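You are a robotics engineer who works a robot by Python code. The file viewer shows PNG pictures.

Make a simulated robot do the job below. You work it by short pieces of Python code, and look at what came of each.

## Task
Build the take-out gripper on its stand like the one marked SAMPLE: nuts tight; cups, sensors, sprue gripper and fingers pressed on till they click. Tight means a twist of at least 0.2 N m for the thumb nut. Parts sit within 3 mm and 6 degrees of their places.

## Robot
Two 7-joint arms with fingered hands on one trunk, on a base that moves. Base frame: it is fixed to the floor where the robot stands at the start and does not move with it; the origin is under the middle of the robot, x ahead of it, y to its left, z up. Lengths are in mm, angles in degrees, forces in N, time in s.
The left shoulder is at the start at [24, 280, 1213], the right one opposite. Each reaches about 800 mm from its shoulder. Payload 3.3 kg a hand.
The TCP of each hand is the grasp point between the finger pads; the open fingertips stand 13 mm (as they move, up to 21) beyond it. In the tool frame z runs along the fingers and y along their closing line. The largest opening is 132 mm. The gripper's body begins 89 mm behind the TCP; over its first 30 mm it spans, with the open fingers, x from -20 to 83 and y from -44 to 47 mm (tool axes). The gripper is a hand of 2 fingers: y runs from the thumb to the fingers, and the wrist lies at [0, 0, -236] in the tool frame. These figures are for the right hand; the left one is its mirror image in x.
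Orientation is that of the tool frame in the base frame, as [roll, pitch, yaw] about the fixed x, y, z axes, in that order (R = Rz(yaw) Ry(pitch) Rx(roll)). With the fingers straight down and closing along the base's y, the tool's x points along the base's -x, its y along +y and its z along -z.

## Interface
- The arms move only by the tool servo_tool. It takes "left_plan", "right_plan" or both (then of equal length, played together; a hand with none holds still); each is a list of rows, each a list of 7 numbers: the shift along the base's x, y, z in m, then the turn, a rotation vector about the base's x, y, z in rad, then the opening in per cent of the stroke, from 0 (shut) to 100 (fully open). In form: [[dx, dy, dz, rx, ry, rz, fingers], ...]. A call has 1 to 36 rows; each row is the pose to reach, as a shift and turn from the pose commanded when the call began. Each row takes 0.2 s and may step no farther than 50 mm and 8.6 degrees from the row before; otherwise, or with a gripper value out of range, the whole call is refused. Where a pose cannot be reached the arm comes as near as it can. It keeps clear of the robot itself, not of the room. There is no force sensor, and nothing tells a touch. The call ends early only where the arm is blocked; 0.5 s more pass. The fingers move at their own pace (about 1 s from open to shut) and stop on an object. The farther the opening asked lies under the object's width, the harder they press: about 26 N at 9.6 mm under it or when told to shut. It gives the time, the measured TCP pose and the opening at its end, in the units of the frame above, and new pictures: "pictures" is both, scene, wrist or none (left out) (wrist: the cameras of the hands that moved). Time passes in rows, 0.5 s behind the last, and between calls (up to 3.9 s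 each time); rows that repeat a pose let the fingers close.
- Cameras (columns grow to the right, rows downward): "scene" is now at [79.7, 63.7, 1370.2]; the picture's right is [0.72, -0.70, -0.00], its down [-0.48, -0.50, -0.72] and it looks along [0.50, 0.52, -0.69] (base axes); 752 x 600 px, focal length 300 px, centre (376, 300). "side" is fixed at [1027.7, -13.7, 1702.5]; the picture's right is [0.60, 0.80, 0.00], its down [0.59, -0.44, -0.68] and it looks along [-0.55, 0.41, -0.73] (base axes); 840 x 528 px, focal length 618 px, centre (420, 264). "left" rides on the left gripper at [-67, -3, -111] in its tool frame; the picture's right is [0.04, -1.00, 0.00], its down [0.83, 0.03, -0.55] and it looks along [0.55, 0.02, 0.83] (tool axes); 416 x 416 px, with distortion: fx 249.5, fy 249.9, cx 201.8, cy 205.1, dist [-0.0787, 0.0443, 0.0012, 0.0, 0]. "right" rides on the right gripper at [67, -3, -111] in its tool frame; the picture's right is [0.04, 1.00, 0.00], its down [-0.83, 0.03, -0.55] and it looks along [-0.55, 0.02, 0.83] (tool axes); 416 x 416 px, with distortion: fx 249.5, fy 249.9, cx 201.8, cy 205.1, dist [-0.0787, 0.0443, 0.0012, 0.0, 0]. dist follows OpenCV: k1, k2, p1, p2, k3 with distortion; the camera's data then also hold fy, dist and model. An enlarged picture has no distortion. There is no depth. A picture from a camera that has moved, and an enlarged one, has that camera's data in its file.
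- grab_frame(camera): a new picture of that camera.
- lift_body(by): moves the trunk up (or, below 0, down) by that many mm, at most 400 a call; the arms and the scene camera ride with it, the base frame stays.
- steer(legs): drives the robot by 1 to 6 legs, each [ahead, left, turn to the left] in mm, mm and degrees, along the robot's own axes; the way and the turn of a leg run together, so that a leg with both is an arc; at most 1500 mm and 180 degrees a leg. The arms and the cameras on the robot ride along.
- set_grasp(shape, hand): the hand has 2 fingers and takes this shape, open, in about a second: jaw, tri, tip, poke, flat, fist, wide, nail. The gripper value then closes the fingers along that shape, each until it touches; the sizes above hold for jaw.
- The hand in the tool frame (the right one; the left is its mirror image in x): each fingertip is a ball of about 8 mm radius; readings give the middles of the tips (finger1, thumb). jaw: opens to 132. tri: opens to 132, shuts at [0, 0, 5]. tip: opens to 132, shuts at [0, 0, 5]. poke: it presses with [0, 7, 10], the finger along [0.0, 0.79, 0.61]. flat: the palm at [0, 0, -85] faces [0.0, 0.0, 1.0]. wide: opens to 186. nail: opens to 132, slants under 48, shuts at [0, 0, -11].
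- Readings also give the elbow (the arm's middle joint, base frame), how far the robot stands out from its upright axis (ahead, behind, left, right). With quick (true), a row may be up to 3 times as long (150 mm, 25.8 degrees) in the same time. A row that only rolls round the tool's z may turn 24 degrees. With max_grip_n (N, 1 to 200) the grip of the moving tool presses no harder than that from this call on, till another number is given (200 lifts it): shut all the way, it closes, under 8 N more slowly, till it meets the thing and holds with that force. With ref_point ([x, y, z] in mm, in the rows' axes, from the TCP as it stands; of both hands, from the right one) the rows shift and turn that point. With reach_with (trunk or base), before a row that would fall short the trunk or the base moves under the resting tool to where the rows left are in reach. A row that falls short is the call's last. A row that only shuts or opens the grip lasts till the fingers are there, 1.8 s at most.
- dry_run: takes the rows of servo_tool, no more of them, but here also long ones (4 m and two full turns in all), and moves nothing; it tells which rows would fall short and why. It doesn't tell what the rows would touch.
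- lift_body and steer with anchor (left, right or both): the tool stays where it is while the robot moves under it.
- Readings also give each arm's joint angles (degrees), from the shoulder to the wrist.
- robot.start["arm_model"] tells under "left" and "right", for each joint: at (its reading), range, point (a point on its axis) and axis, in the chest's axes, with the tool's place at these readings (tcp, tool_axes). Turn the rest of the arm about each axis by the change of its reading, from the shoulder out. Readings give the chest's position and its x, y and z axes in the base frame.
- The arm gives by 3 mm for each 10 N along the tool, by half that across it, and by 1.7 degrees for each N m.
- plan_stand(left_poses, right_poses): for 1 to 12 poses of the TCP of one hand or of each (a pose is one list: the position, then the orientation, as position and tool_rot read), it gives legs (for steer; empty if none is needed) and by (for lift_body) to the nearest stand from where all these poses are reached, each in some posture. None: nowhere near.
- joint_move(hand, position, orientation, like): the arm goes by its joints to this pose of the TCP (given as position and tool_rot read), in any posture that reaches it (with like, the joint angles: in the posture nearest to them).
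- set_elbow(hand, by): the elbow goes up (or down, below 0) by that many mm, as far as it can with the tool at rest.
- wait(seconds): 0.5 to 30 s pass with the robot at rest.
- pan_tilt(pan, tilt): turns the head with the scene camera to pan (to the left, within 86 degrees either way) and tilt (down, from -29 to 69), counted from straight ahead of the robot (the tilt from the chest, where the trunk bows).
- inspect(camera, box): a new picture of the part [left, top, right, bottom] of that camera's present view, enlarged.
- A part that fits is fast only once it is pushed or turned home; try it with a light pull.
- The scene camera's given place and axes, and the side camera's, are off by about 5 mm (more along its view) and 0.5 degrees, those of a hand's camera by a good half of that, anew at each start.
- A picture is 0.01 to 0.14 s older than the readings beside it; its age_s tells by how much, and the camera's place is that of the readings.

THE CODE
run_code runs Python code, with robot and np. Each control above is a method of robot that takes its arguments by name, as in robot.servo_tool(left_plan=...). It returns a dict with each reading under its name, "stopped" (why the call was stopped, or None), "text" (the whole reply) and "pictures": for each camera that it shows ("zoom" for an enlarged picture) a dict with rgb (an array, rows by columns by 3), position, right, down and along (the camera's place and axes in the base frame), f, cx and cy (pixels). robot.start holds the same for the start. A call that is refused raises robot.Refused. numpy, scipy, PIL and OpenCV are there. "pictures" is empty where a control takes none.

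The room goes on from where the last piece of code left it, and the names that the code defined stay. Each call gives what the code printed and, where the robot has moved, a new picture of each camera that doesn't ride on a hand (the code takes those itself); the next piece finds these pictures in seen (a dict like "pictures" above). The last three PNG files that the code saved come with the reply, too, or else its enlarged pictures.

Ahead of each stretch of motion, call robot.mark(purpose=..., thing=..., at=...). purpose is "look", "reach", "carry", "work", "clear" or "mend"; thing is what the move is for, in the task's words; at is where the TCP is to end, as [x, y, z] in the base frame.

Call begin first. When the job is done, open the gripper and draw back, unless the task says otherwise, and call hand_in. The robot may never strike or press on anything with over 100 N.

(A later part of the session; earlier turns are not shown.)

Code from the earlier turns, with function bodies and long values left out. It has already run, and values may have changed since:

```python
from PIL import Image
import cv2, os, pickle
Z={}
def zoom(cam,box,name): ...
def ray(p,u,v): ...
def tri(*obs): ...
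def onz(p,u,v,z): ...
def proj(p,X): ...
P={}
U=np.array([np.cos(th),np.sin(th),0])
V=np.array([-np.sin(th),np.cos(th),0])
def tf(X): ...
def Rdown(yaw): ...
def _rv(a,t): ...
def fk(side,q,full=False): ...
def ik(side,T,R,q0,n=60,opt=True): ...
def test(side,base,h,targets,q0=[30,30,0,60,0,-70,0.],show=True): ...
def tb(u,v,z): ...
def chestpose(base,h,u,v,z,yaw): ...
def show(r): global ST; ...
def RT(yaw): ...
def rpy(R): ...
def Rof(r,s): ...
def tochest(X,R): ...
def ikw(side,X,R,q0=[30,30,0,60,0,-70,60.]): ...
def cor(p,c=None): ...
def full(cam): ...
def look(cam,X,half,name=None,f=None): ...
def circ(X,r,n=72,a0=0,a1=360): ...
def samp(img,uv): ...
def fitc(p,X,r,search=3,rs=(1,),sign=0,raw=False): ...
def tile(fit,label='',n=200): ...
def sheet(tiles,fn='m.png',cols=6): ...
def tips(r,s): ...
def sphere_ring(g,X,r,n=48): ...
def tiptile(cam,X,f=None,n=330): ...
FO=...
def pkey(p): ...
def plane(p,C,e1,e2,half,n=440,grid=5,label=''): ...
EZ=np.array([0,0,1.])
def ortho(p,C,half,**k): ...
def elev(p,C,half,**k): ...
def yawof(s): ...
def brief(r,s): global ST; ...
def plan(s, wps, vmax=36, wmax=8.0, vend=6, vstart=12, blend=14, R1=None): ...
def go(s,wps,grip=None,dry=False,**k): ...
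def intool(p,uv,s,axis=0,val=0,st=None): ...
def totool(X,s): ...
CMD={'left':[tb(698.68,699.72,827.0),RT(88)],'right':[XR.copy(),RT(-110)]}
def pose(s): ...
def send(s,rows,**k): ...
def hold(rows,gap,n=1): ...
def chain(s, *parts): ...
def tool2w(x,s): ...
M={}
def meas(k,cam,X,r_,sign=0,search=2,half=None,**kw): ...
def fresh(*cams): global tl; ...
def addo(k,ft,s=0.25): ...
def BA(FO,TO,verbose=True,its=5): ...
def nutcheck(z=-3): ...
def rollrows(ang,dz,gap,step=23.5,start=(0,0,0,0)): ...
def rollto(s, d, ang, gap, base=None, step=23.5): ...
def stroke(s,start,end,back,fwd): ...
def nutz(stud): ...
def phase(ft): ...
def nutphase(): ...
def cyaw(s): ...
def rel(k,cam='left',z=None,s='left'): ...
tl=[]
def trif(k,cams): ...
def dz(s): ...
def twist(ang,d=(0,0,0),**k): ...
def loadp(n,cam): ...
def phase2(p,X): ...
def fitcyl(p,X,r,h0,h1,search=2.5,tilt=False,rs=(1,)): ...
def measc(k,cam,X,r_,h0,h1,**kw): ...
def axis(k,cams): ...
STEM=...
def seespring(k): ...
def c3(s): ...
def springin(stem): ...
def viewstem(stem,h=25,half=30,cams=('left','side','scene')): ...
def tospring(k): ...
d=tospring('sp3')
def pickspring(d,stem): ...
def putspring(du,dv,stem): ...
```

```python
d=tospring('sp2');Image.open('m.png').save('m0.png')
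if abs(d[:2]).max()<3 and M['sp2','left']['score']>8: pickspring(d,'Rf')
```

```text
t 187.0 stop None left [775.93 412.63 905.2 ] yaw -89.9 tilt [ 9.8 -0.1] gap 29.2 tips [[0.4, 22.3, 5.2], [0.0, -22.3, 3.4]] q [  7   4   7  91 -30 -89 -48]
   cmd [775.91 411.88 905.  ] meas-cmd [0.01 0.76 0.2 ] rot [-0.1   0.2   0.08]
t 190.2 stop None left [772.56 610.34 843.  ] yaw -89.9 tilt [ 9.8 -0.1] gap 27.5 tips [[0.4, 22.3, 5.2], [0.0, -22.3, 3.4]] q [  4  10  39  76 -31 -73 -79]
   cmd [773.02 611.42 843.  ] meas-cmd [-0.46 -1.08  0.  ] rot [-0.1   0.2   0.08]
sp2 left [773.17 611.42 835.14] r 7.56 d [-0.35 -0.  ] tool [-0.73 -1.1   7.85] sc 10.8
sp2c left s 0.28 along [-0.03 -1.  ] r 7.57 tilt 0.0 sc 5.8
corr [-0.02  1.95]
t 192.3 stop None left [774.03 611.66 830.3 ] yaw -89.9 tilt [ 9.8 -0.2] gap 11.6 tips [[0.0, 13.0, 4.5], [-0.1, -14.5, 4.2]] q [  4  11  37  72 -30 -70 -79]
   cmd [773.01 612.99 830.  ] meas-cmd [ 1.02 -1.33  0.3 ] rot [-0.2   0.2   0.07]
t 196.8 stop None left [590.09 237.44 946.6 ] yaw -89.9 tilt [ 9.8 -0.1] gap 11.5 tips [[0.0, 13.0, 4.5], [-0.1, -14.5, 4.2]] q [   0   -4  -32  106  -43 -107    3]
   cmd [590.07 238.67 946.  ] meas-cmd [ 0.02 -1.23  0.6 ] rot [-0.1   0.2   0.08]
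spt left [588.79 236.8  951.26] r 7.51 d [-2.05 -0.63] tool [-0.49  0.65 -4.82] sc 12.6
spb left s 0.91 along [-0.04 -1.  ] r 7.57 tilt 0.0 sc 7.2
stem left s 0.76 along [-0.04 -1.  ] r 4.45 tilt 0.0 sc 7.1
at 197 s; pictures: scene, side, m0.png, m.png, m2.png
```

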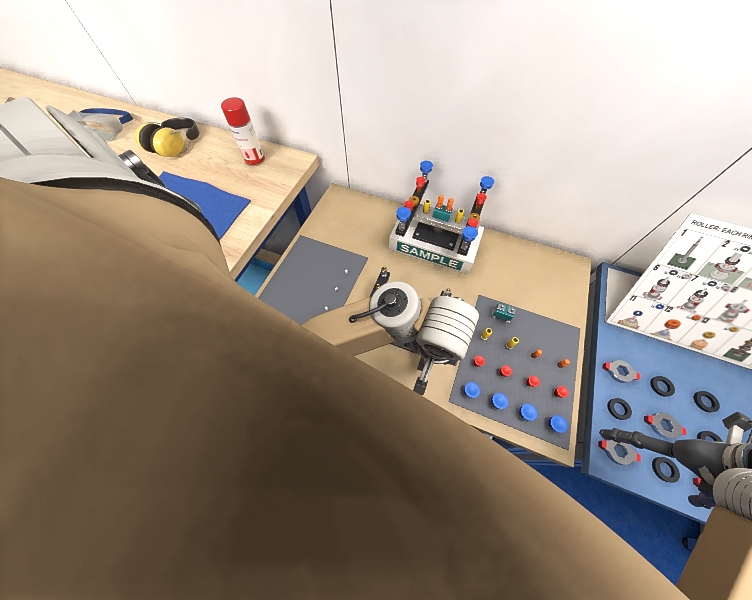

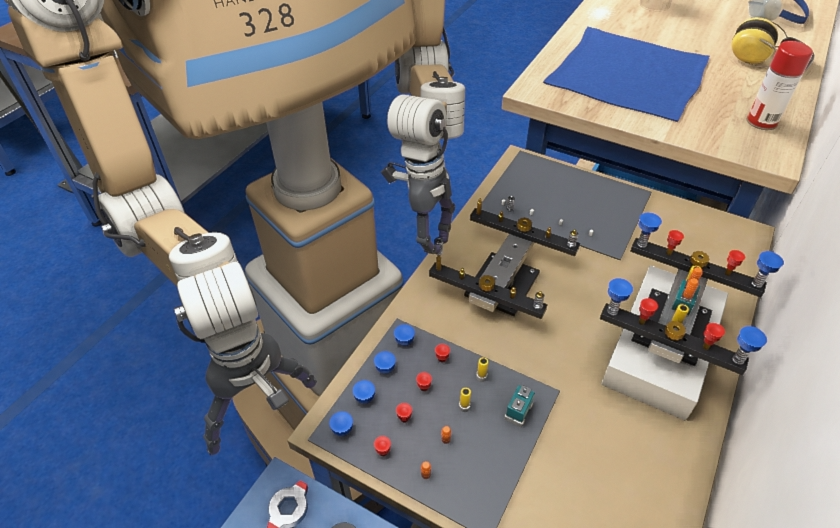

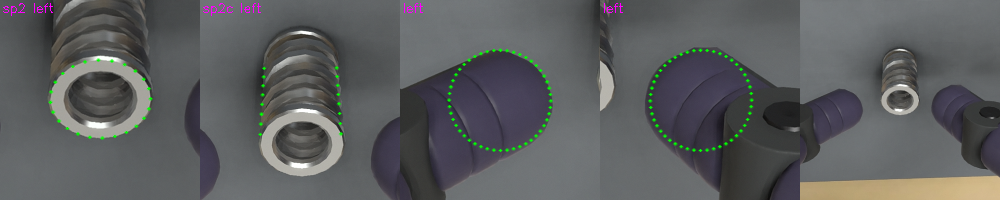

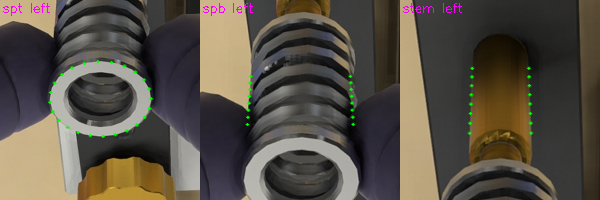

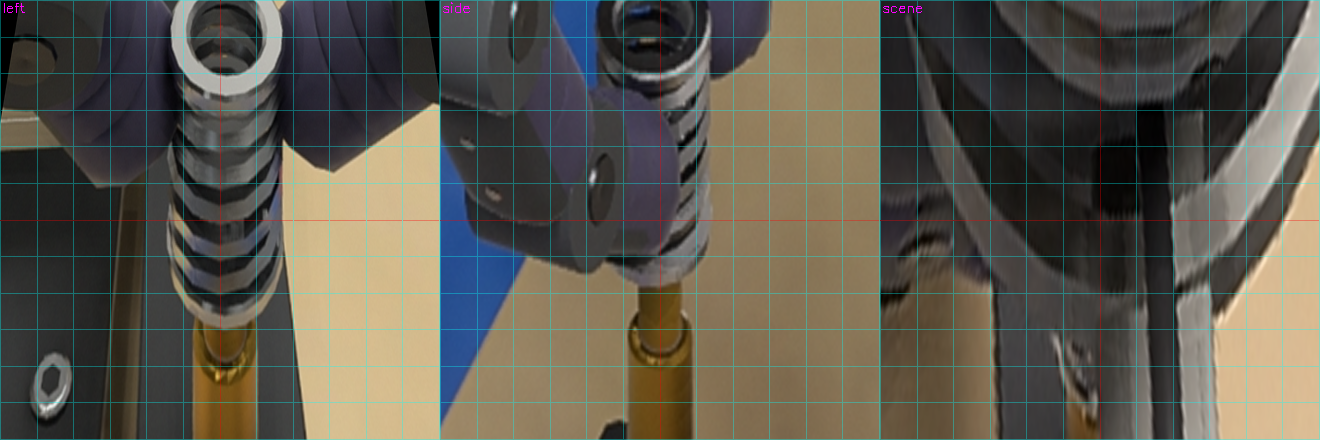

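```python
putspring(0.7,0,'Rf')
```

```text
t 198.3 stop None left [591.12 237.53 906.3 ] yaw -89.8 tilt [ 9.9 -0.1] gap 11.4 tips [[0.0, 13.0, 4.5], [0.4, -13.1, 4.3]] q [  4   1 -38  98 -42 -97  10]
   cmd [590.77 238.67 905.  ] meas-cmd [ 0.35 -1.14  1.3 ] rot [-0.1  -0.    0.18]
at 198 s; pictures: scene, side, m2.png
```

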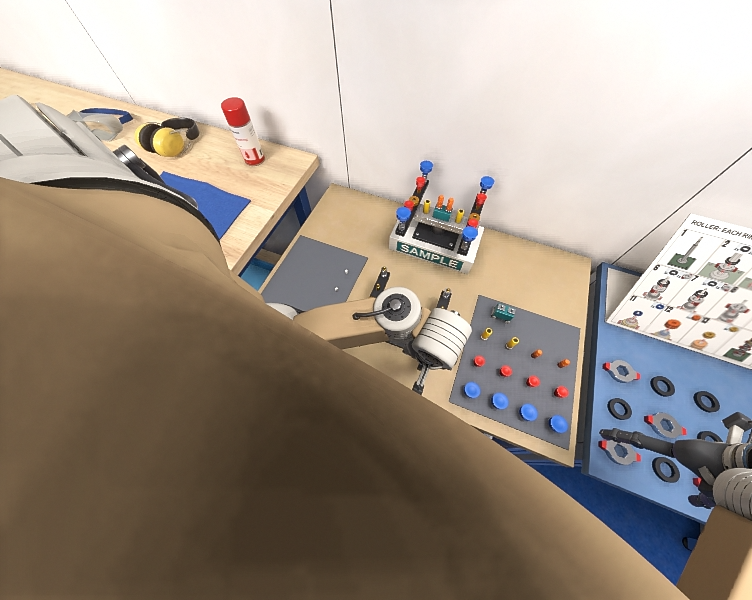

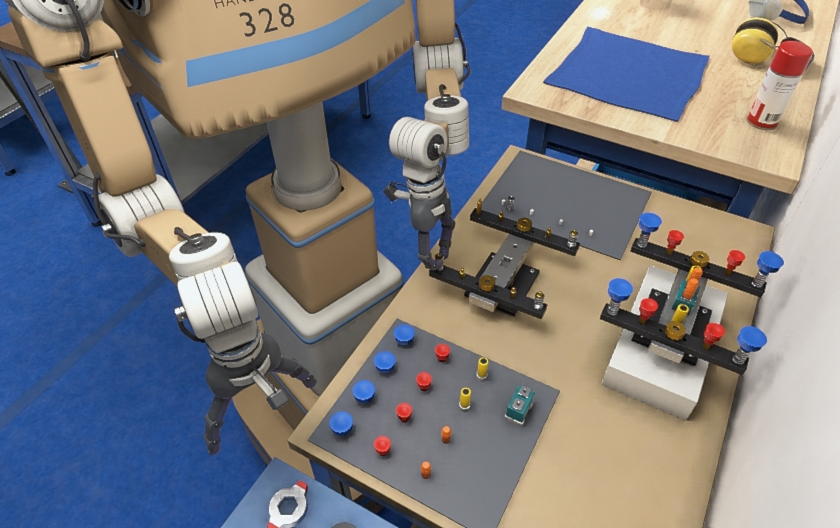

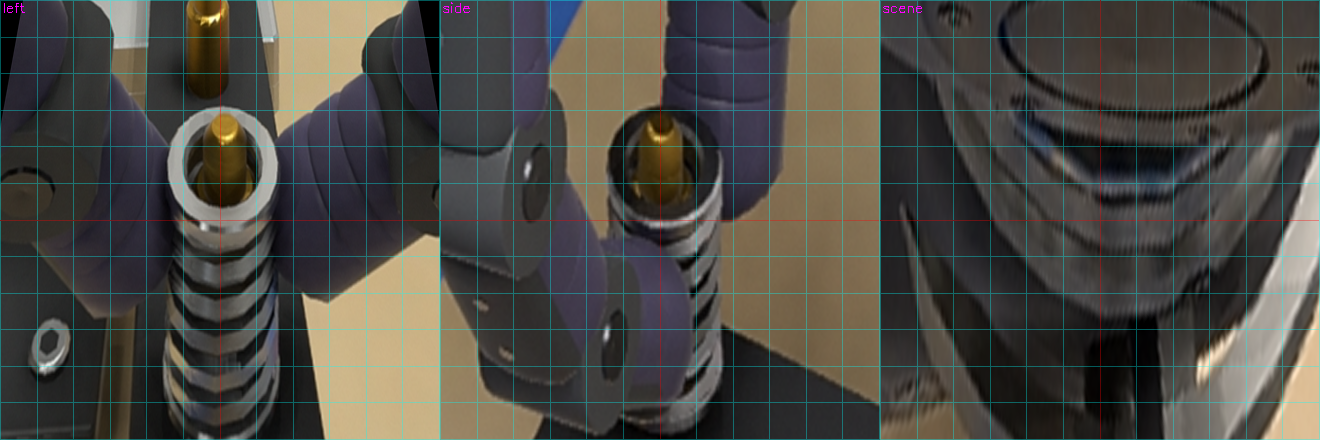

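```python
d=tospring('sp1');Image.open('m.png').save('m0.png')
if abs(d[:2]).max()<3 and M['sp1','left']['score']>8: pickspring(d,'Lf')
```

```text
t 199.3 stop None left [591.03 237.57 906.5 ] yaw -89.9 tilt [ 9.9 -0.1] gap 26.6 tips [[0.3, 20.4, 5.8], [0.4, -22.1, 5.5]] q [  4   1 -38  98 -42 -97  10]
   cmd [590.77 238.67 905.  ] meas-cmd [ 0.26 -1.1   1.5 ] rot [-0.1   0.1   0.08]
t 203.1 stop None left [609.1  513.33 893.9 ] yaw -89.9 tilt [ 9.9 -0.1] gap 26.6 tips [[0.3, 20.4, 5.8], [0.4, -22.1, 5.5]] q [ -26  -11   15  121   24  -82 -113]
   cmd [609.93 526.83 843.  ] meas-cmd [ -0.83 -13.5   50.9 ] rot [-0.1   0.1   0.08]
sp1 left [610.37 524.85 834.97] r 7.5 d [-0.06 -1.98] tool [ -8.86 -11.62  58.25] sc 8.4
sp1c left s 2.15 along [ 0.13 -0.99] r 7.58 tilt 0.0 sc 5.8
corr [ 0.26 11.6 ]
at 203 s; pictures: scene, side, m.png, m0.png
```

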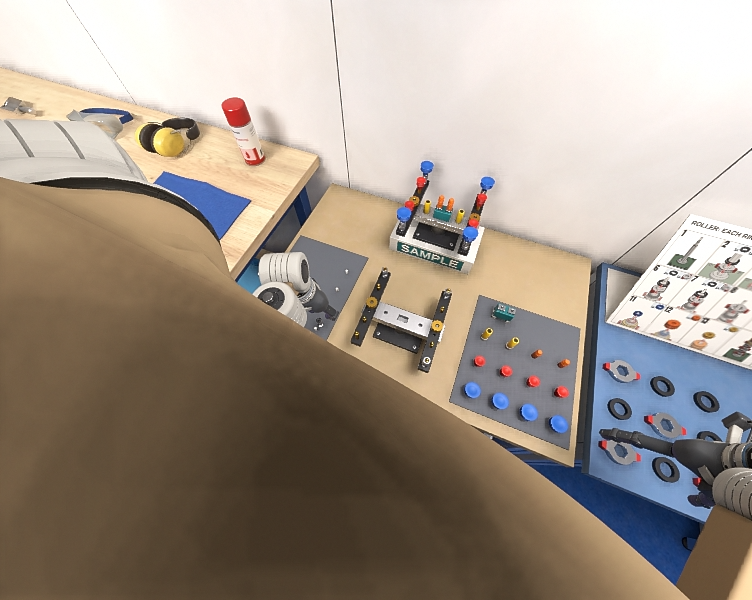

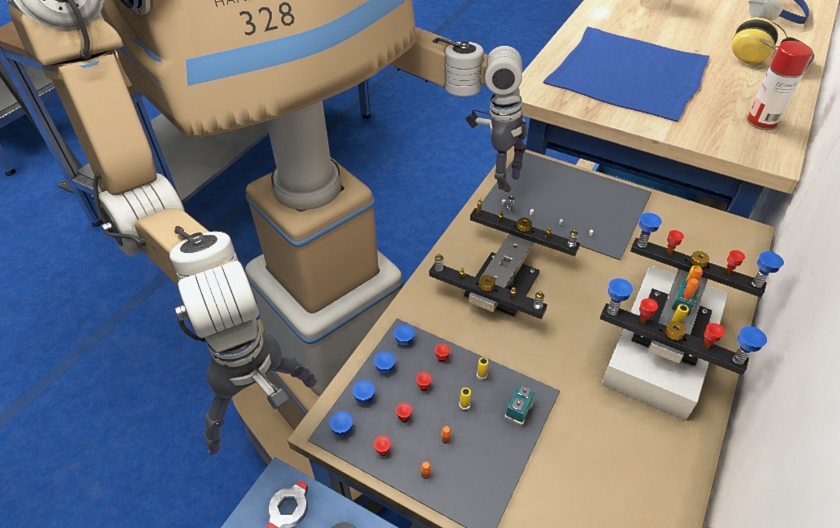

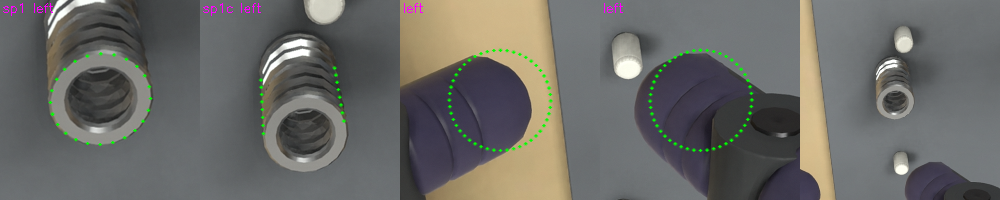

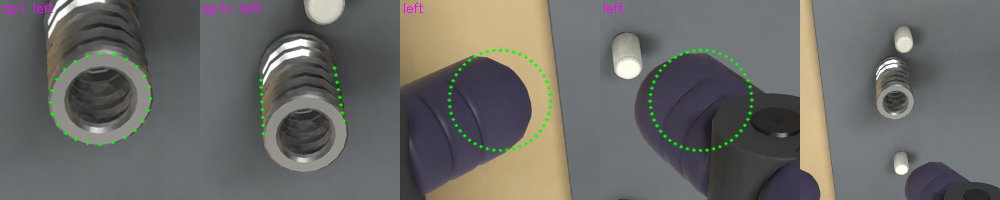

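```python
print(ST['text'])
```

```text
time: 203.1
left_position: [346.4, 717.3, 893.9]
left_tool_rot: [179.9, -9.9, 24.2]
left_finger_gap: 26.6
left_shape: jaw
left_fingertips: [[0.3, 20.4, 5.8], [0.4, -22.1, 5.5]]
left_joint angles: [-26.4, -11.3, 14.8, 121.2, 24.5, -82.1, -113.2]
left_elbow: [74.9, 572.5, 1142.3]
left hand out of reach, approached as far as the arm can: row 11 (row 11: the arm would meet the robot's body; short by 16.0 mm and 0.0 degrees)
right_position: [561.4, 64.1, 959.0]
right_tool_rot: [-179.8, 0.0, 4.2]
right_finger_gap: 132.0
right_shape: jaw
right_fingertips: [[-0.1, 73.6, 4.5], [-0.2, -75.0, 5.1]]
right_joint angles: [10.9, 5.0, -2.0, 99.0, 16.1, -110.2, 75.8]
right_elbow: [299.0, 54.6, 1133.3]
left joints allow a turn about the tool's z of: [10.0, -330.0]
trunk travel left (down, up): [-694.0, 67.0]
robot x, y, heading: [176.7, 351.5, 4.5]
stands out: [456.0, 306.0, 414.0, 396.0]
chest position: [177.7, 350.4, 1413.3]
chest axes: [[0.9972, 0.0747, -0.0023], [-0.0747, 0.9972, 0.0002], [0.0023, 0.0, 1.0]]
head pan, tilt: [42.0, 62.0]
at 203 s; pictures: none, as the robot has not moved
```

```python
CMD['left'][0]=np.array(ST['left_position'])
S_=tf(P['sp1']);T=tf(STEM['Lf'])
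def dry(s,rows): 
    t=robot.dry_run(**{s+'_plan':[list(map(float,r)) for r in rows]})['text'];print(len(rows),t);return t
for un in (0,5,10):
    rows=chain('left',('go',[(S_[0],S_[1],870,0,27),(S_[0],S_[1],830,0,27)],dict(R1=np.radians(un)*V)),('go',[(S_[0],S_[1],875,0,0),(600,470,955,0,0),(T[0],T[1]+1,957,0,0),(T[0],T[1]+1,905,0,0)]))
    print(un);dry('left',rows)
```

```text
0
16 left hand would fall short: row 1, 2, 3, 4, 5, 6, 7, 8 (row 1: the arm would meet the robot's body; short by 11.0 mm and 0.0 degrees; another posture of the arm reaches the last pose; with reach_with the robot looks for a place from which the rows are in reach)
left fingertips at the last pose, as now bent (base frame): [[381.0, 592.0, 900.0], [364.0, 631.0, 900.0]]
5
16 left hand would fall short: row 1, 2, 3, 4, 5, 6, 7 (row 1: the arm would meet the robot's body; short by 10.0 mm and 1.0 degrees; another posture of the arm reaches the last pose; with reach_with the robot looks for a place from which the rows are in reach)
left fingertips at the last pose, as now bent (base frame): [[381.0, 592.0, 900.0], [363.0, 631.0, 900.0]]
10
16 every row is in reach
left fingertips at the last pose, as now bent (base frame): [[380.0, 592.0, 899.0], [363.0, 631.0, 899.0]]
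at 203 s; pictures: scene, side
```

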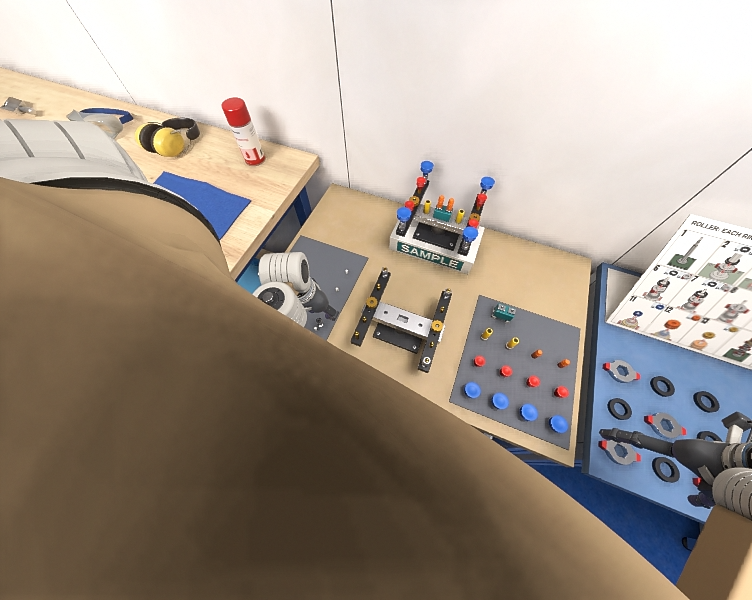

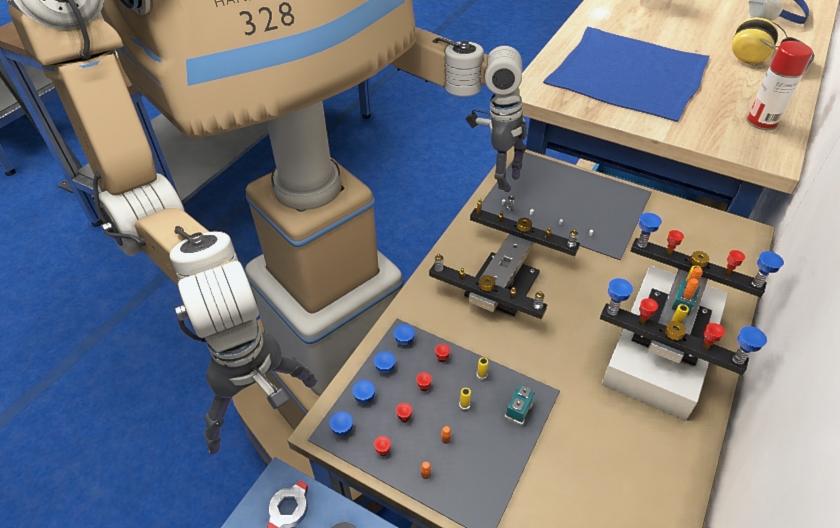

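```python
def chk(r):
    if 'out of reach' in r['text'] or r['stopped']: raise RuntimeError([l for l in r['text'].split('\n') if 'reach' in l or 'stop' in l or 'block' in l])
    return r
_send=send
def send(s,rows,**k): return chk(_send(s,rows,**k))
robot.mark(purpose='reach',thing='spring',at=list(np.r_[P['sp1'][:2],830]))
go('left',[(S_[0],S_[1],870,0,27),(S_[0],S_[1],843,0,27)],R1=np.radians(10)*V,vmax=18)
seespring('sp1');k='sp1'
tc=np.mean(tips(ST,'left'),0)-1.0*V;X=M[k,'left']['X'].copy();d=tf(X-tc);d[0]+=0.3;d[1]=0.5*(d[1]+(M[k+'c','left']['X']-tc)@V);print('corr',d[:2])
```

```text
t 204.5 stop None left [610.97 525.09 840.9 ] yaw -90.1 tilt [0.2 0.1] gap 26.6 tips [[0.3, 20.4, 5.8], [0.4, -22.1, 5.5]] q [ -17   -9   20  105   22  -85 -114]
   cmd [610.43 526.83 843.  ] meas-cmd [ 0.54 -1.74 -2.1 ] rot [ 0.1 -0.2 -0.1]
sp1 left [609.76 526.97 834.97] r 7.58 d [-0.67  0.14] tool [-1.23 -1.86  5.93] sc 9.2
sp1c left s 0.02 along [-0.05 -1.  ] r 7.70 tilt 0.0 sc 7.4
corr [-1.28  1.94]
at 204 s; pictures: scene, side, m.png
```

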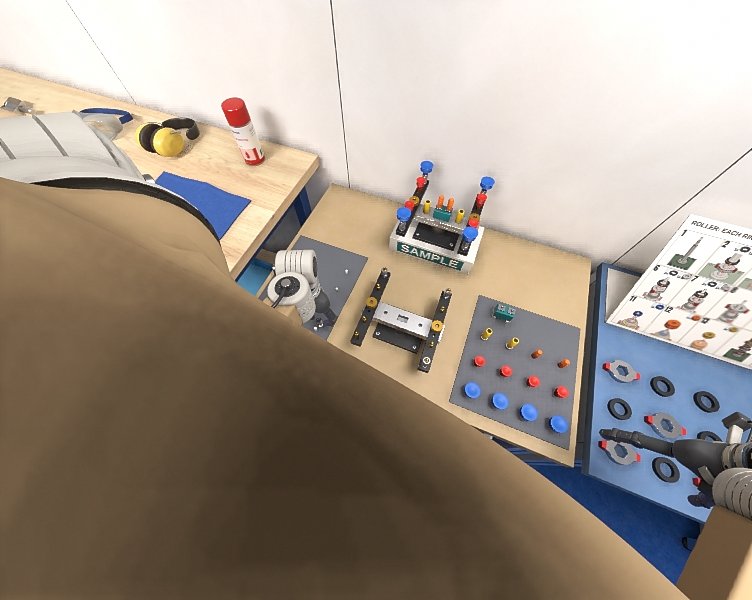

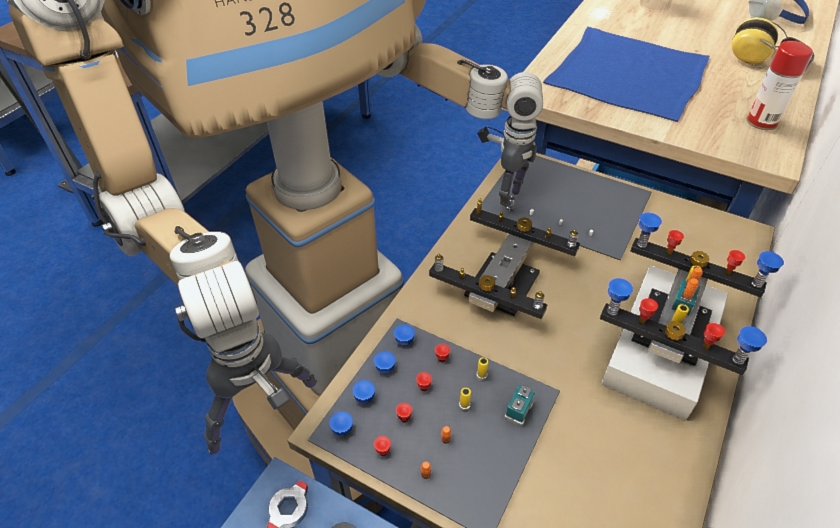

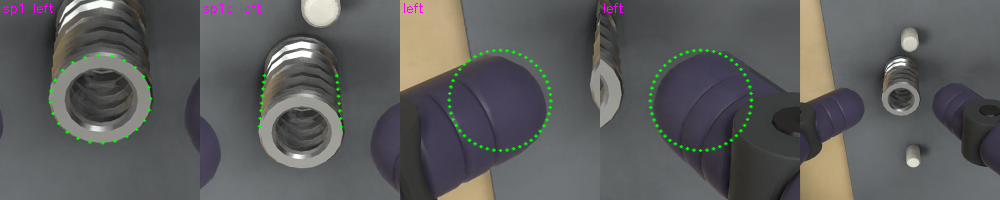

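```python
CMD['left'][0]+=tb(0.3,-0.5,-1.5)
c=c3('left');send('left',chain('left',('go',[(c[0]+d[0],c[1]+d[1]*.7,830,0,24)],dict(vmax=7)),('grip',0,1)),max_grip_n=10)
stem='Lf';T=tf(STEM[stem])+np.array([0,1.0,0]);robot.mark(purpose='carry',thing='spring',at=list(tb(T[0],T[1],906)))
c=c3('left');wp=[(c[0],c[1],875,0,0),(600,470,955,0,0),(T[0],T[1],957,0,0),(T[0],T[1],946,0,0)]
t=dry('left',plan('left',wp,blend=12,vstart=8))
if 'every row' in t:
    go('left',wp,blend=12,vstart=8)
    fresh('left','side','scene');X=tool2w((0,0,4.4),'left')+9*EZ
    meas('spt','left',X,7.5,search=2.5);measc('spb','left',X-26*EZ,7.6,0,12,search=3);measc('stem','left',STEM[stem],4.4,4,24,search=3)
    sheet(tl,cols=4);viewstem(stem,45)
```

```text
t 206.4 stop None left [609.62 527.23 831.7 ] yaw -90.0 tilt [0.  0.1] gap 12.3 tips [[0.2, 13.8, 4.7], [-0.5, -13.8, 4.3]] q [ -16  -10   22  102   21  -83 -115]
   cmd [609.45 527.69 830.  ] meas-cmd [ 0.17 -0.46  1.7 ] rot [ 0.1 -0.  -0. ]
10 every row is in reach
left fingertips at the last pose, as now bent (base frame): [[377.0, 598.0, 942.0], [366.0, 624.0, 943.0]]
t 208.8 stop None left [588.46 407.43 946.6 ] yaw -89.9 tilt [-0.   0.1] gap 12.5 tips [[0.2, 13.8, 4.7], [0.6, -13.7, 4.1]] q [ -17   11  -18  127   15 -108  -64]
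   cmd [589.25 406.41 946.  ] meas-cmd [-0.79  1.02  0.6 ] rot [0.1 0.  0.1]
spt left [591.67 405.52 951.2 ] r 7.58 d [ 3.21 -1.92] tool [ 3.2   1.91 -4.6 ] sc 11.1
spb left s 1.54 along [-0.04 -1.  ] r 7.53 tilt 0.0 sc 6.9
stem left s 1.12 along [-0.07 -1.  ] r 4.42 tilt 0.0 sc 6.2
at 209 s; pictures: scene, side, m.png, m2.png
```

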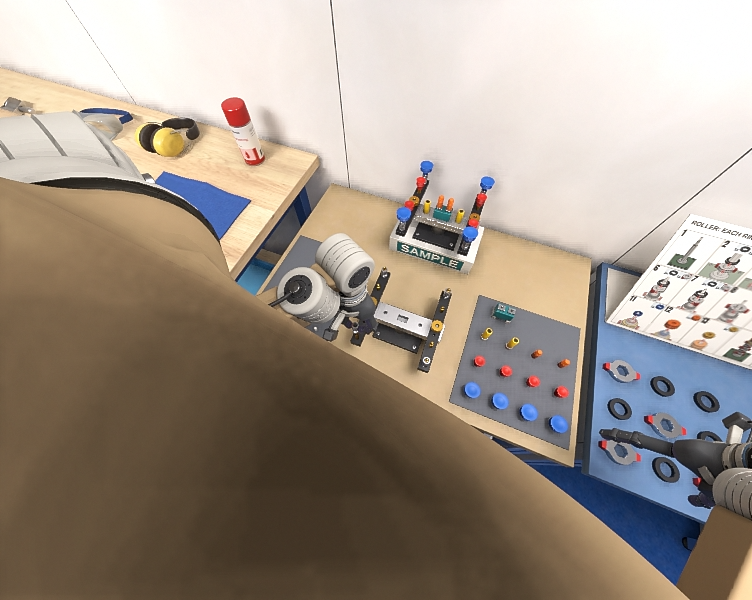

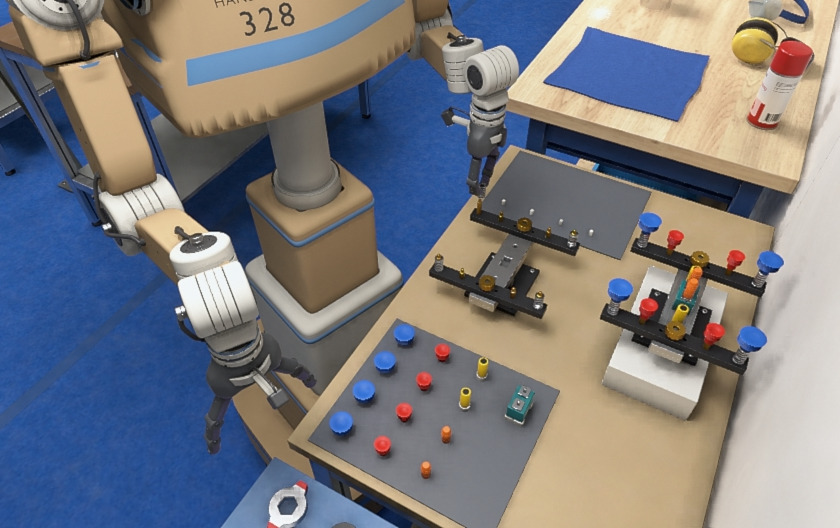

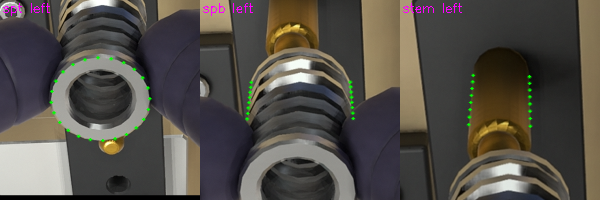

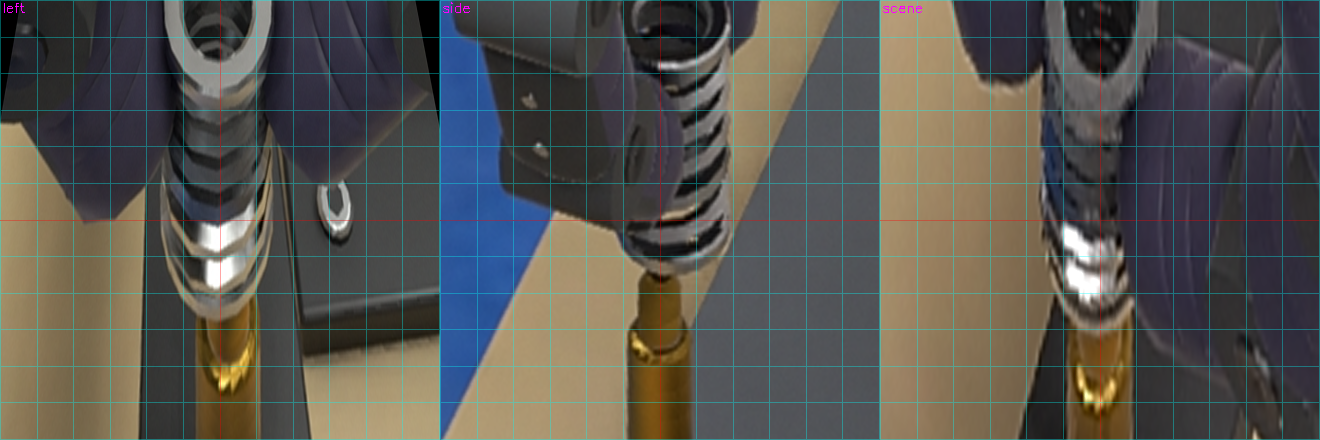

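```python
putspring(-1.4,-1.4,'Lf')
```

```text
t 210.8 stop None left [587.65 405.38 904.9 ] yaw -89.9 tilt [-0.   0.1] gap 12.6 tips [[0.5, 12.3, 4.0], [-0.1, -13.8, 3.7]] q [-18   9 -18 119  16 -99 -66]
   cmd [587.85 405.01 905.  ] meas-cmd [-0.2   0.37 -0.1 ] rot [0.1 0.  0.1]
at 211 s; pictures: scene, side, m2.png
```

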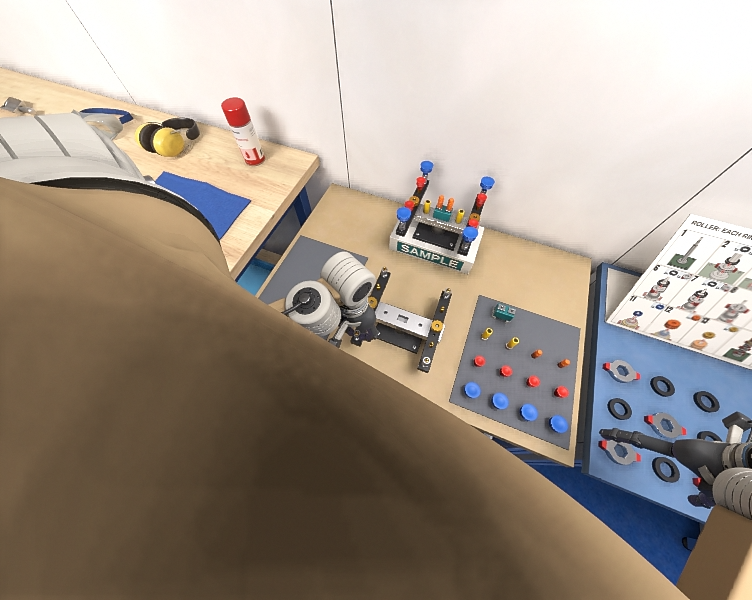

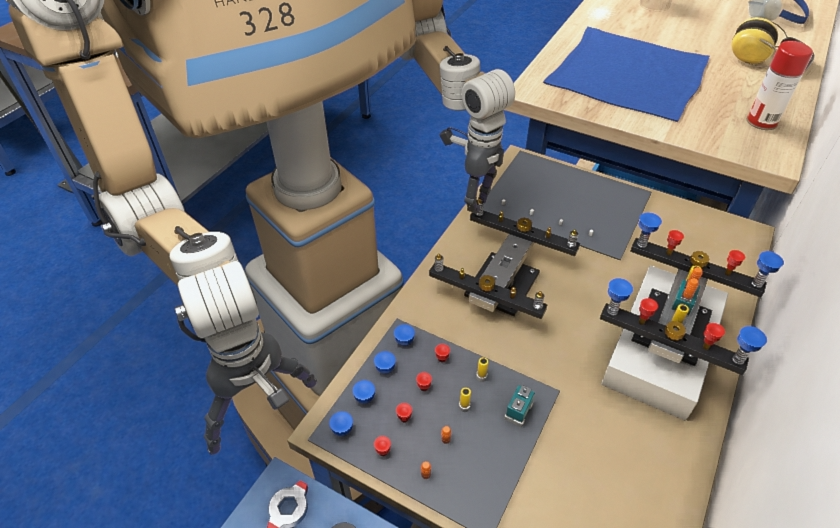

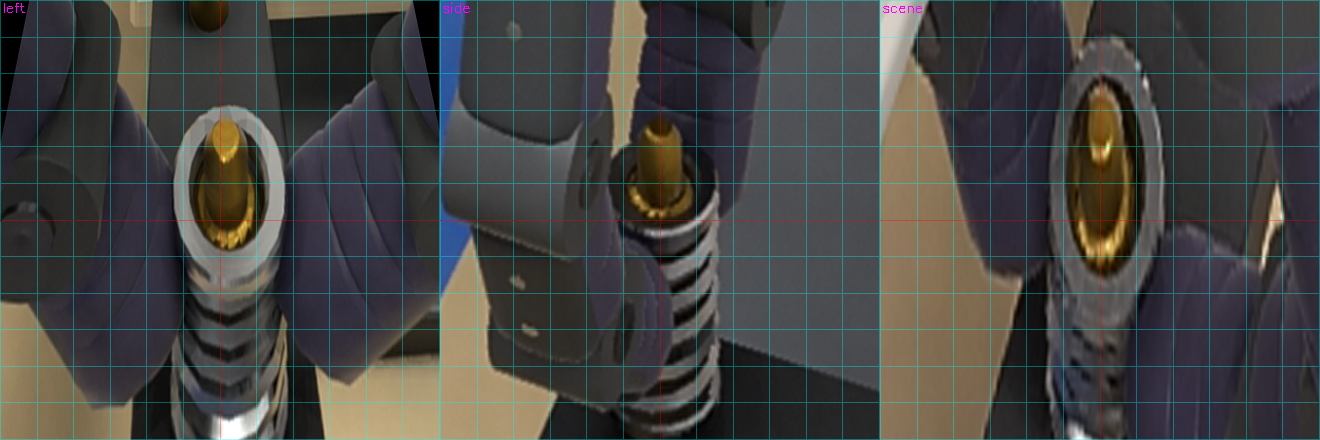

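```python
c=c3('left');robot.mark(purpose='clear',thing='spring',at=list(tb(c[0],c[1],950)))
send('left',chain('left',('grip',30,1),('go',[(c[0],c[1],955,0,45)])))
TR_={'b1':(589,115,825,-90),'b4':(589,-79,825,-90),'r4':(663,-79,825,-90),'g':(817,86,835,0),'g2':(817,86,835,180),'f2':(738,-79,830,180),'Lb':(777,410,925,-90),'LbH':(777,410,965,-90),'LfH':(589,405,960,-90),'RfH':(589,238,960,-90),'Rf':(589,238,920,-90),'ctr':(683,324,950,180)}
print(list(TR_))
for base in [(305,399,20),(290,399,20),(280,399,20),(290,420,20),(285,400,15),(270,400,25)]:
  for h in [1412,1430,1445]:
    print(base,h,test('right',base,h,TR_,show=False))
```

```text
t 213.0 stop None left [586.69 404.93 957.1 ] yaw -90.0 tilt [0.1 0. ] gap 43.7 tips [[0.5, 30.1, 5.0], [0.9, -30.7, 5.1]] q [ -16   11  -19  129   14 -110  -62]
   cmd [587.85 405.01 955.  ] meas-cmd [-1.17 -0.07  2.1 ] rot [ 0.  -0.1 -0. ]
['b1', 'b4', 'r4', 'g', 'g2', 'f2', 'Lb', 'LbH', 'LfH', 'RfH', 'Rf', 'ctr']
(305, 399, 20) 1412 [ 9. 20. 28. 36. 26. 26. 12. 14.  2.  4. 13.  6.]
(305, 399, 20) 1430 [11. 21. 29. 37. 26. 29. 12. 13.  6.  8. 16.  9.]
(305, 399, 20) 1445 [13. 21. 30. 38. 24. 17. 12. 13.  9. 11. 20. 12.]
(290, 399, 20) 1412 [11. 22. 30. 38. 26. 26. 12. 14.  3.  3. 12.  6.]
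(290, 399, 20) 1430 [11. 22. 31. 37. 24. 19. 12. 13.  6.  7. 16. 10.]
(290, 399, 20) 1445 [13. 23. 32. 27. 15.  9. 12. 12. 10. 10. 19. 13.]
(280, 399, 20) 1412 [12. 23. 31. 39. 25. 20. 12. 13.  3.  3. 11.  6.]
(280, 399, 20) 1430 [12. 23. 32. 30. 18. 15. 12. 12.  7.  7. 15. 10.]
(280, 399, 20) 1445 [ 13.  24.  33.  10. -17.  -8.  12.  12.  10.  10.  18.  13.]
(290, 420, 20) 1412 [10. 25. 33. 39. 25. 18. 14. 14.  2.  4. 12.  6.]
(290, 420, 20) 1430 [10. 26. 34. 35. 21.  7. 13. 15.  6.  7. 16.  9.]
(290, 420, 20) 1445 [ 12.  26.  35.  24.   6. -36.  13.  14.   9.  11.  19.  12.]
(285, 400, 15) 1412 [15. 23. 32. 28. 16. 20.  9.  9.  4.  2. 11.  8.]
(285, 400, 15) 1430 [ 15.  24.  32.  -3. -27.   2.   9.   9.   8.   6.  15.  11.]
(285, 400, 15) 1445 [ 16.  24.  33. -12. -40. -58.   9.   9.  11.   9.  18.  14.]
(270, 400, 25) 1412 [ 8. 24. 33. 40. 26. 24. 15. 14.  2.  3. 12.  6.]
(270, 400, 25) 1430 [ 9. 24. 33. 37. 23. 18. 15. 17.  6.  7. 16.  9.]
(270, 400, 25) 1445 [11. 25. 35. 27. 13. -1. 15. 16.  9. 11. 19. 12.]
at 213 s; pictures: scene, side
```

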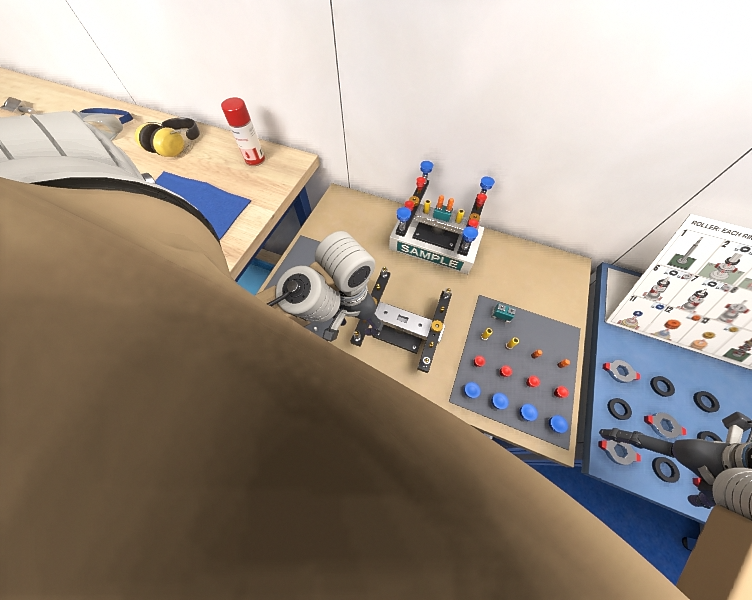

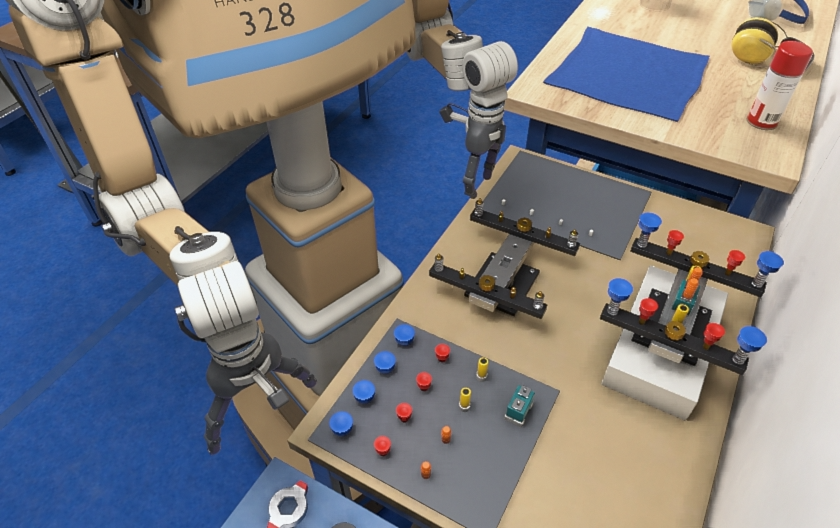

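```python
fresh('side','scene');HAND='right'
import io,contextlib
def quiet(f,*a,**k):
    with contextlib.redirect_stdout(io.StringIO()): return f(*a,**k)
for k,r_ in [('b1',17),('b2',17),('b3',17),('b4',17),('r1',12),('r2',12),('r3',12),('r4',12),('s1',4.2),('s2',4.2),('Sb_Lf',17),('Sb_Rf',17),('Sb_Rb',17),('Sr_Rb',12),('Sr_Lf',12),('Ss_R',4.2)]:
    for c in ('side','scene'): quiet(meas,k,c,P[k],r_,search=1.5,rs=(.9,.95,1,1.05))
    X=trif(k,('side','scene'));print('      r',[round(M[k,c]['r'],2) for c in ('side','scene')])
sheet([cv2.resize(t,(160,160)) for t in tl],cols=8)
```

```text
=> b1 [588.84 114.49 833.39] [0.08, 0.08]
      r [np.float64(17.85), np.float64(17.79)]
 => b2 [588.97  49.65 833.49] [0.07, 0.07]
      r [np.float64(17.86), np.float64(17.8)]
 => b3 [589.07 -15.15 833.52] [0.07, 0.07]
      r [np.float64(17.87), np.float64(17.83)]
 => b4 [589.18 -79.99 833.57] [0.07, 0.07]
      r [np.float64(17.85), np.float64(17.82)]
 => r1 [663.57 114.66 833.5 ] [0.12, 0.12]
      r [np.float64(12.44), np.float64(12.42)]
 => r2 [663.71  49.88 833.51] [0.09, 0.09]
      r [np.float64(12.43), np.float64(12.42)]
 => r3 [663.81 -14.94 833.58] [0.08, 0.08]
      r [np.float64(12.43), np.float64(12.43)]
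 => r4 [663.92 -79.77 833.6 ] [0.07, 0.07]
      r [np.float64(12.42), np.float64(12.43)]
 => s1 [738.34 114.9  853.79] [0.15, 0.15]
      r [np.float64(5.47), np.float64(5.46)]
 => s2 [738.46  50.1  853.81] [0.1, 0.1]
      r [np.float64(5.48), np.float64(5.46)]
 => Sb_Lf [893.03 408.18 997.42] [0.27, 0.27]
      r [np.float64(17.86), np.float64(17.86)]
 => Sb_Rf [893.36 240.95 997.35] [0.18, 0.18]
      r [np.float64(17.86), np.float64(17.84)]
 => Sb_Rb [1080.82  241.51  997.1 ] [0.59, 0.59]
      r [np.float64(17.92), np.float64(17.8)]
 => Sr_Rb [1034.95  241.44  983.14] [0.47, 0.47]
      r [np.float64(12.45), np.float64(12.37)]
 => Sr_Lf [938.93 408.39 983.29] [0.39, 0.39]
      r [np.float64(12.39), np.float64(12.39)]
 => Ss_R [987.07 279.09 962.61] [0.43, 0.43]
      r [np.float64(5.51), np.float64(5.44)]
at 213 s; pictures: m.png
```

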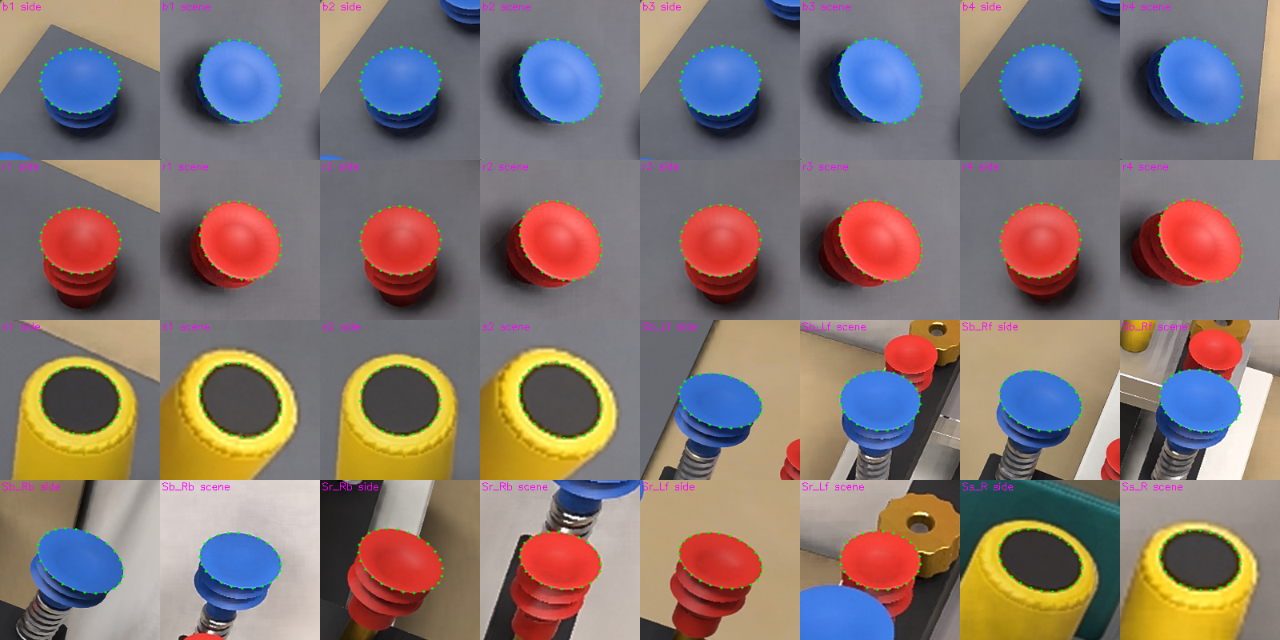

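```python
for k in ('b1','b2','b3','b4','r1','r2','r3','r4','s1','s2','Sb_Lf','Sb_Rf','Sb_Rb','Sr_Rb','Sr_Lf','Ss_R'):
    P[k]=quiet(trif,k,('side','scene'))
    FO[:]=[o for o in FO if o[0]!=k]
    for c in ('side','scene'): addo(k,M[k,c],.15)
G=(P['g1']+P['g2'])/2
t2=[elev(Z['sc_sample'],P['Sb_Rf']-20*EZ,28,label='blue on sample'),elev(Z['sc_sample'],P['Sr_Rb']-20*EZ,28,label='red on sample'),elev(look('side',P['s2']-22*EZ,30),P['s2']-22*EZ,30,label='sensor'),
elev(look('side',P['f1']-15*EZ,25),P['f1']-15*EZ,25,label='finger'),plane(Z['sc_R'],G-25*EZ-13*U,-V,EZ,32,label='sprue front plane'),plane(look('scene',G-25*EZ,32),G-25*EZ-13*U,-V,EZ,32,label='sprue front plane now')]
sheet(t2,cols=3)
look('side',G-25*EZ,30,'t1');look('scene',(P['Sf1']+P['Sf2'])/2-30*EZ,45,'t3')
sheet([Z['t1']['rgb'],cv2.resize(Z['t3']['rgb'],(662,528))],'m2.png')
print(tf(P['g1']),tf(P['g2']),tf(P['f1']),tf(P['f2']),tf(P['Sf1']),tf(P['Sf2']))
```

```text
[817.61  98.82 856.27] [817.61  72.62 855.99] [737.82 -14.16 840.05] [738.3  -78.47 839.34] [985.61 336.76 992.2 ] [985.04 311.05 992.49]
at 213 s; pictures: m.png, m2.png
```

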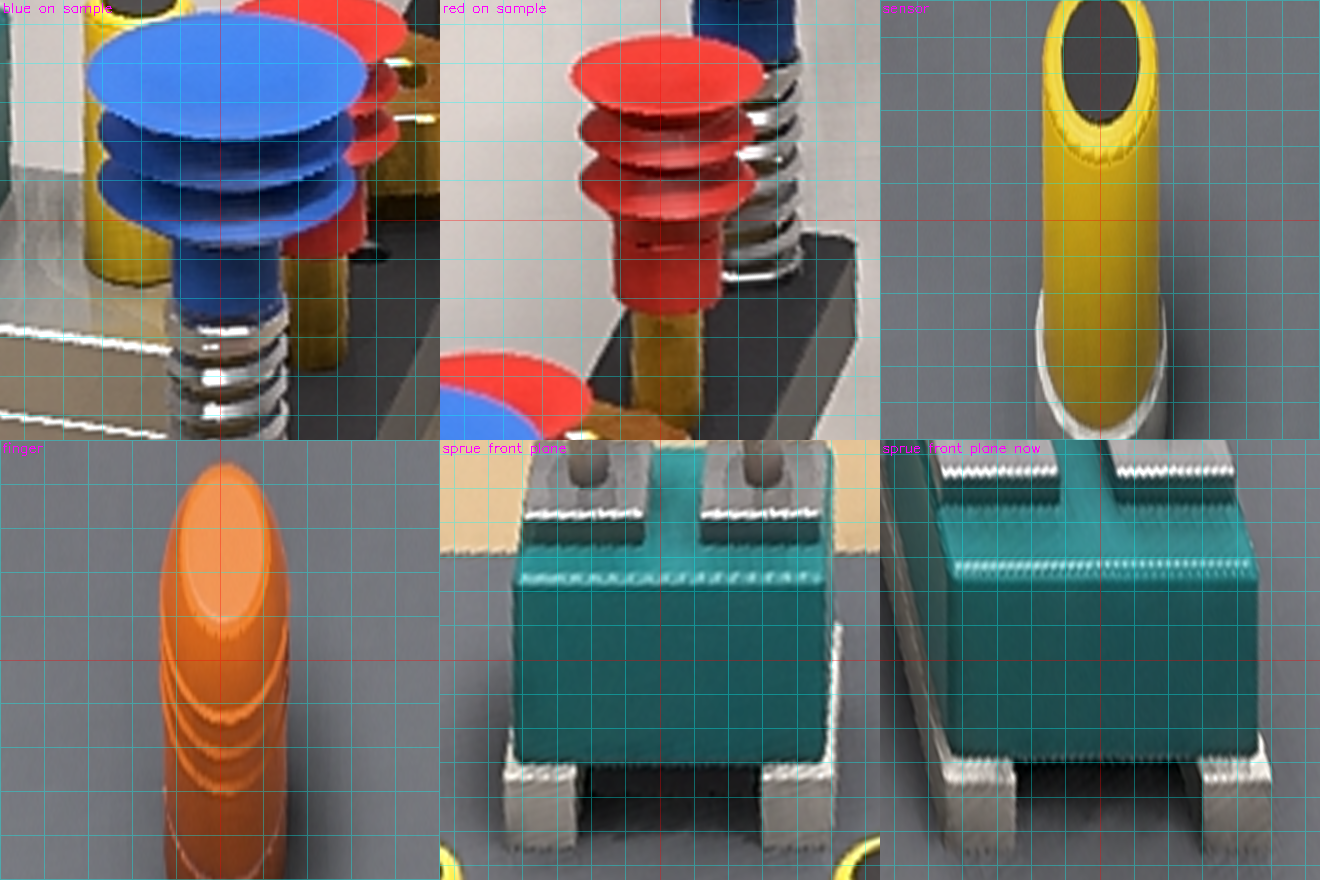

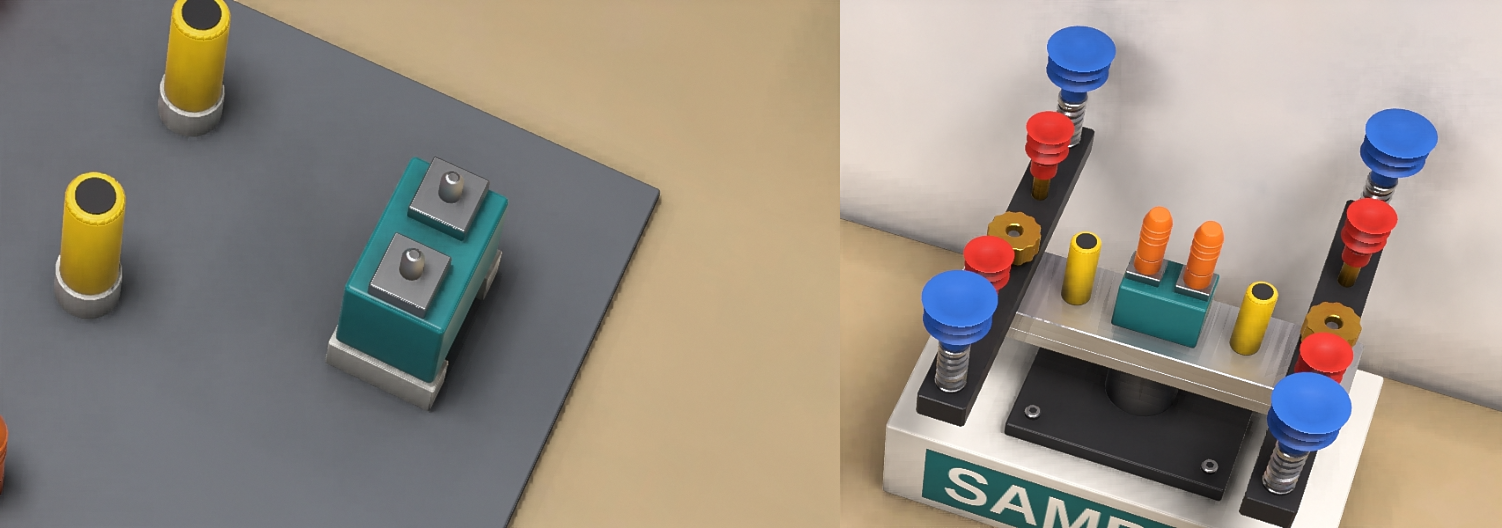

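```python
robot.mark(purpose='reach',thing='cup',at=list(np.r_[P['r1'][:2],829]))
r=robot.lift_body(by=18);show(r)
r=robot.steer(legs=[[-15,154,37.6]]);show(r);print(r['robot x, y, heading'],tf(np.r_[r['robot x, y, heading'][:2],0]),r['chest position'])
r=robot.pan_tilt(pan=-38,tilt=62);show(r)
```

```text
t 214.0 stopped None
left T [586.89 403.42 974.1 ] [-179.9, 0.1, 24.2] gap 43.9 q [-17.5, 7.2, -14.3, 128.7, 6.8, -110.1, -60.7]
right T [ 540.81 -171.26  978.8 ] [-179.8, 0.0, 4.2] gap 132.0 q [11.3, 7.2, -5.8, 98.7, 24.0, -110.8, 71.7]
t 216.3 stopped None
left T [420.49 700.02 974.1 ] [-179.9, 0.0, 62.0] gap 43.9 q [-17.5, 7.2, -14.3, 128.7, 6.9, -110.1, -60.8]
right T [735.39 215.72 977.5 ] [-179.8, 0.0, 42.3] gap 132.0 q [11.3, 7.1, -5.8, 98.6, 24.0, -110.7, 71.8]
[100.0, 485.4, 41.9] [289.49 402.26   0.  ] [103.6, 486.6, 1429.9]
t 218.2 stopped None
left T [420.49 700.02 974.  ] [-179.9, 0.0, 61.9] gap 43.9 q [-17.5, 7.2, -14.3, 128.7, 6.9, -110.1, -60.8]
right T [735.08 215.53 977.7 ] [-179.8, 0.0, 42.2] gap 132.0 q [11.3, 7.1, -5.8, 98.7, 24.0, -110.7, 71.7]
at 218 s; pictures: scene, side
```

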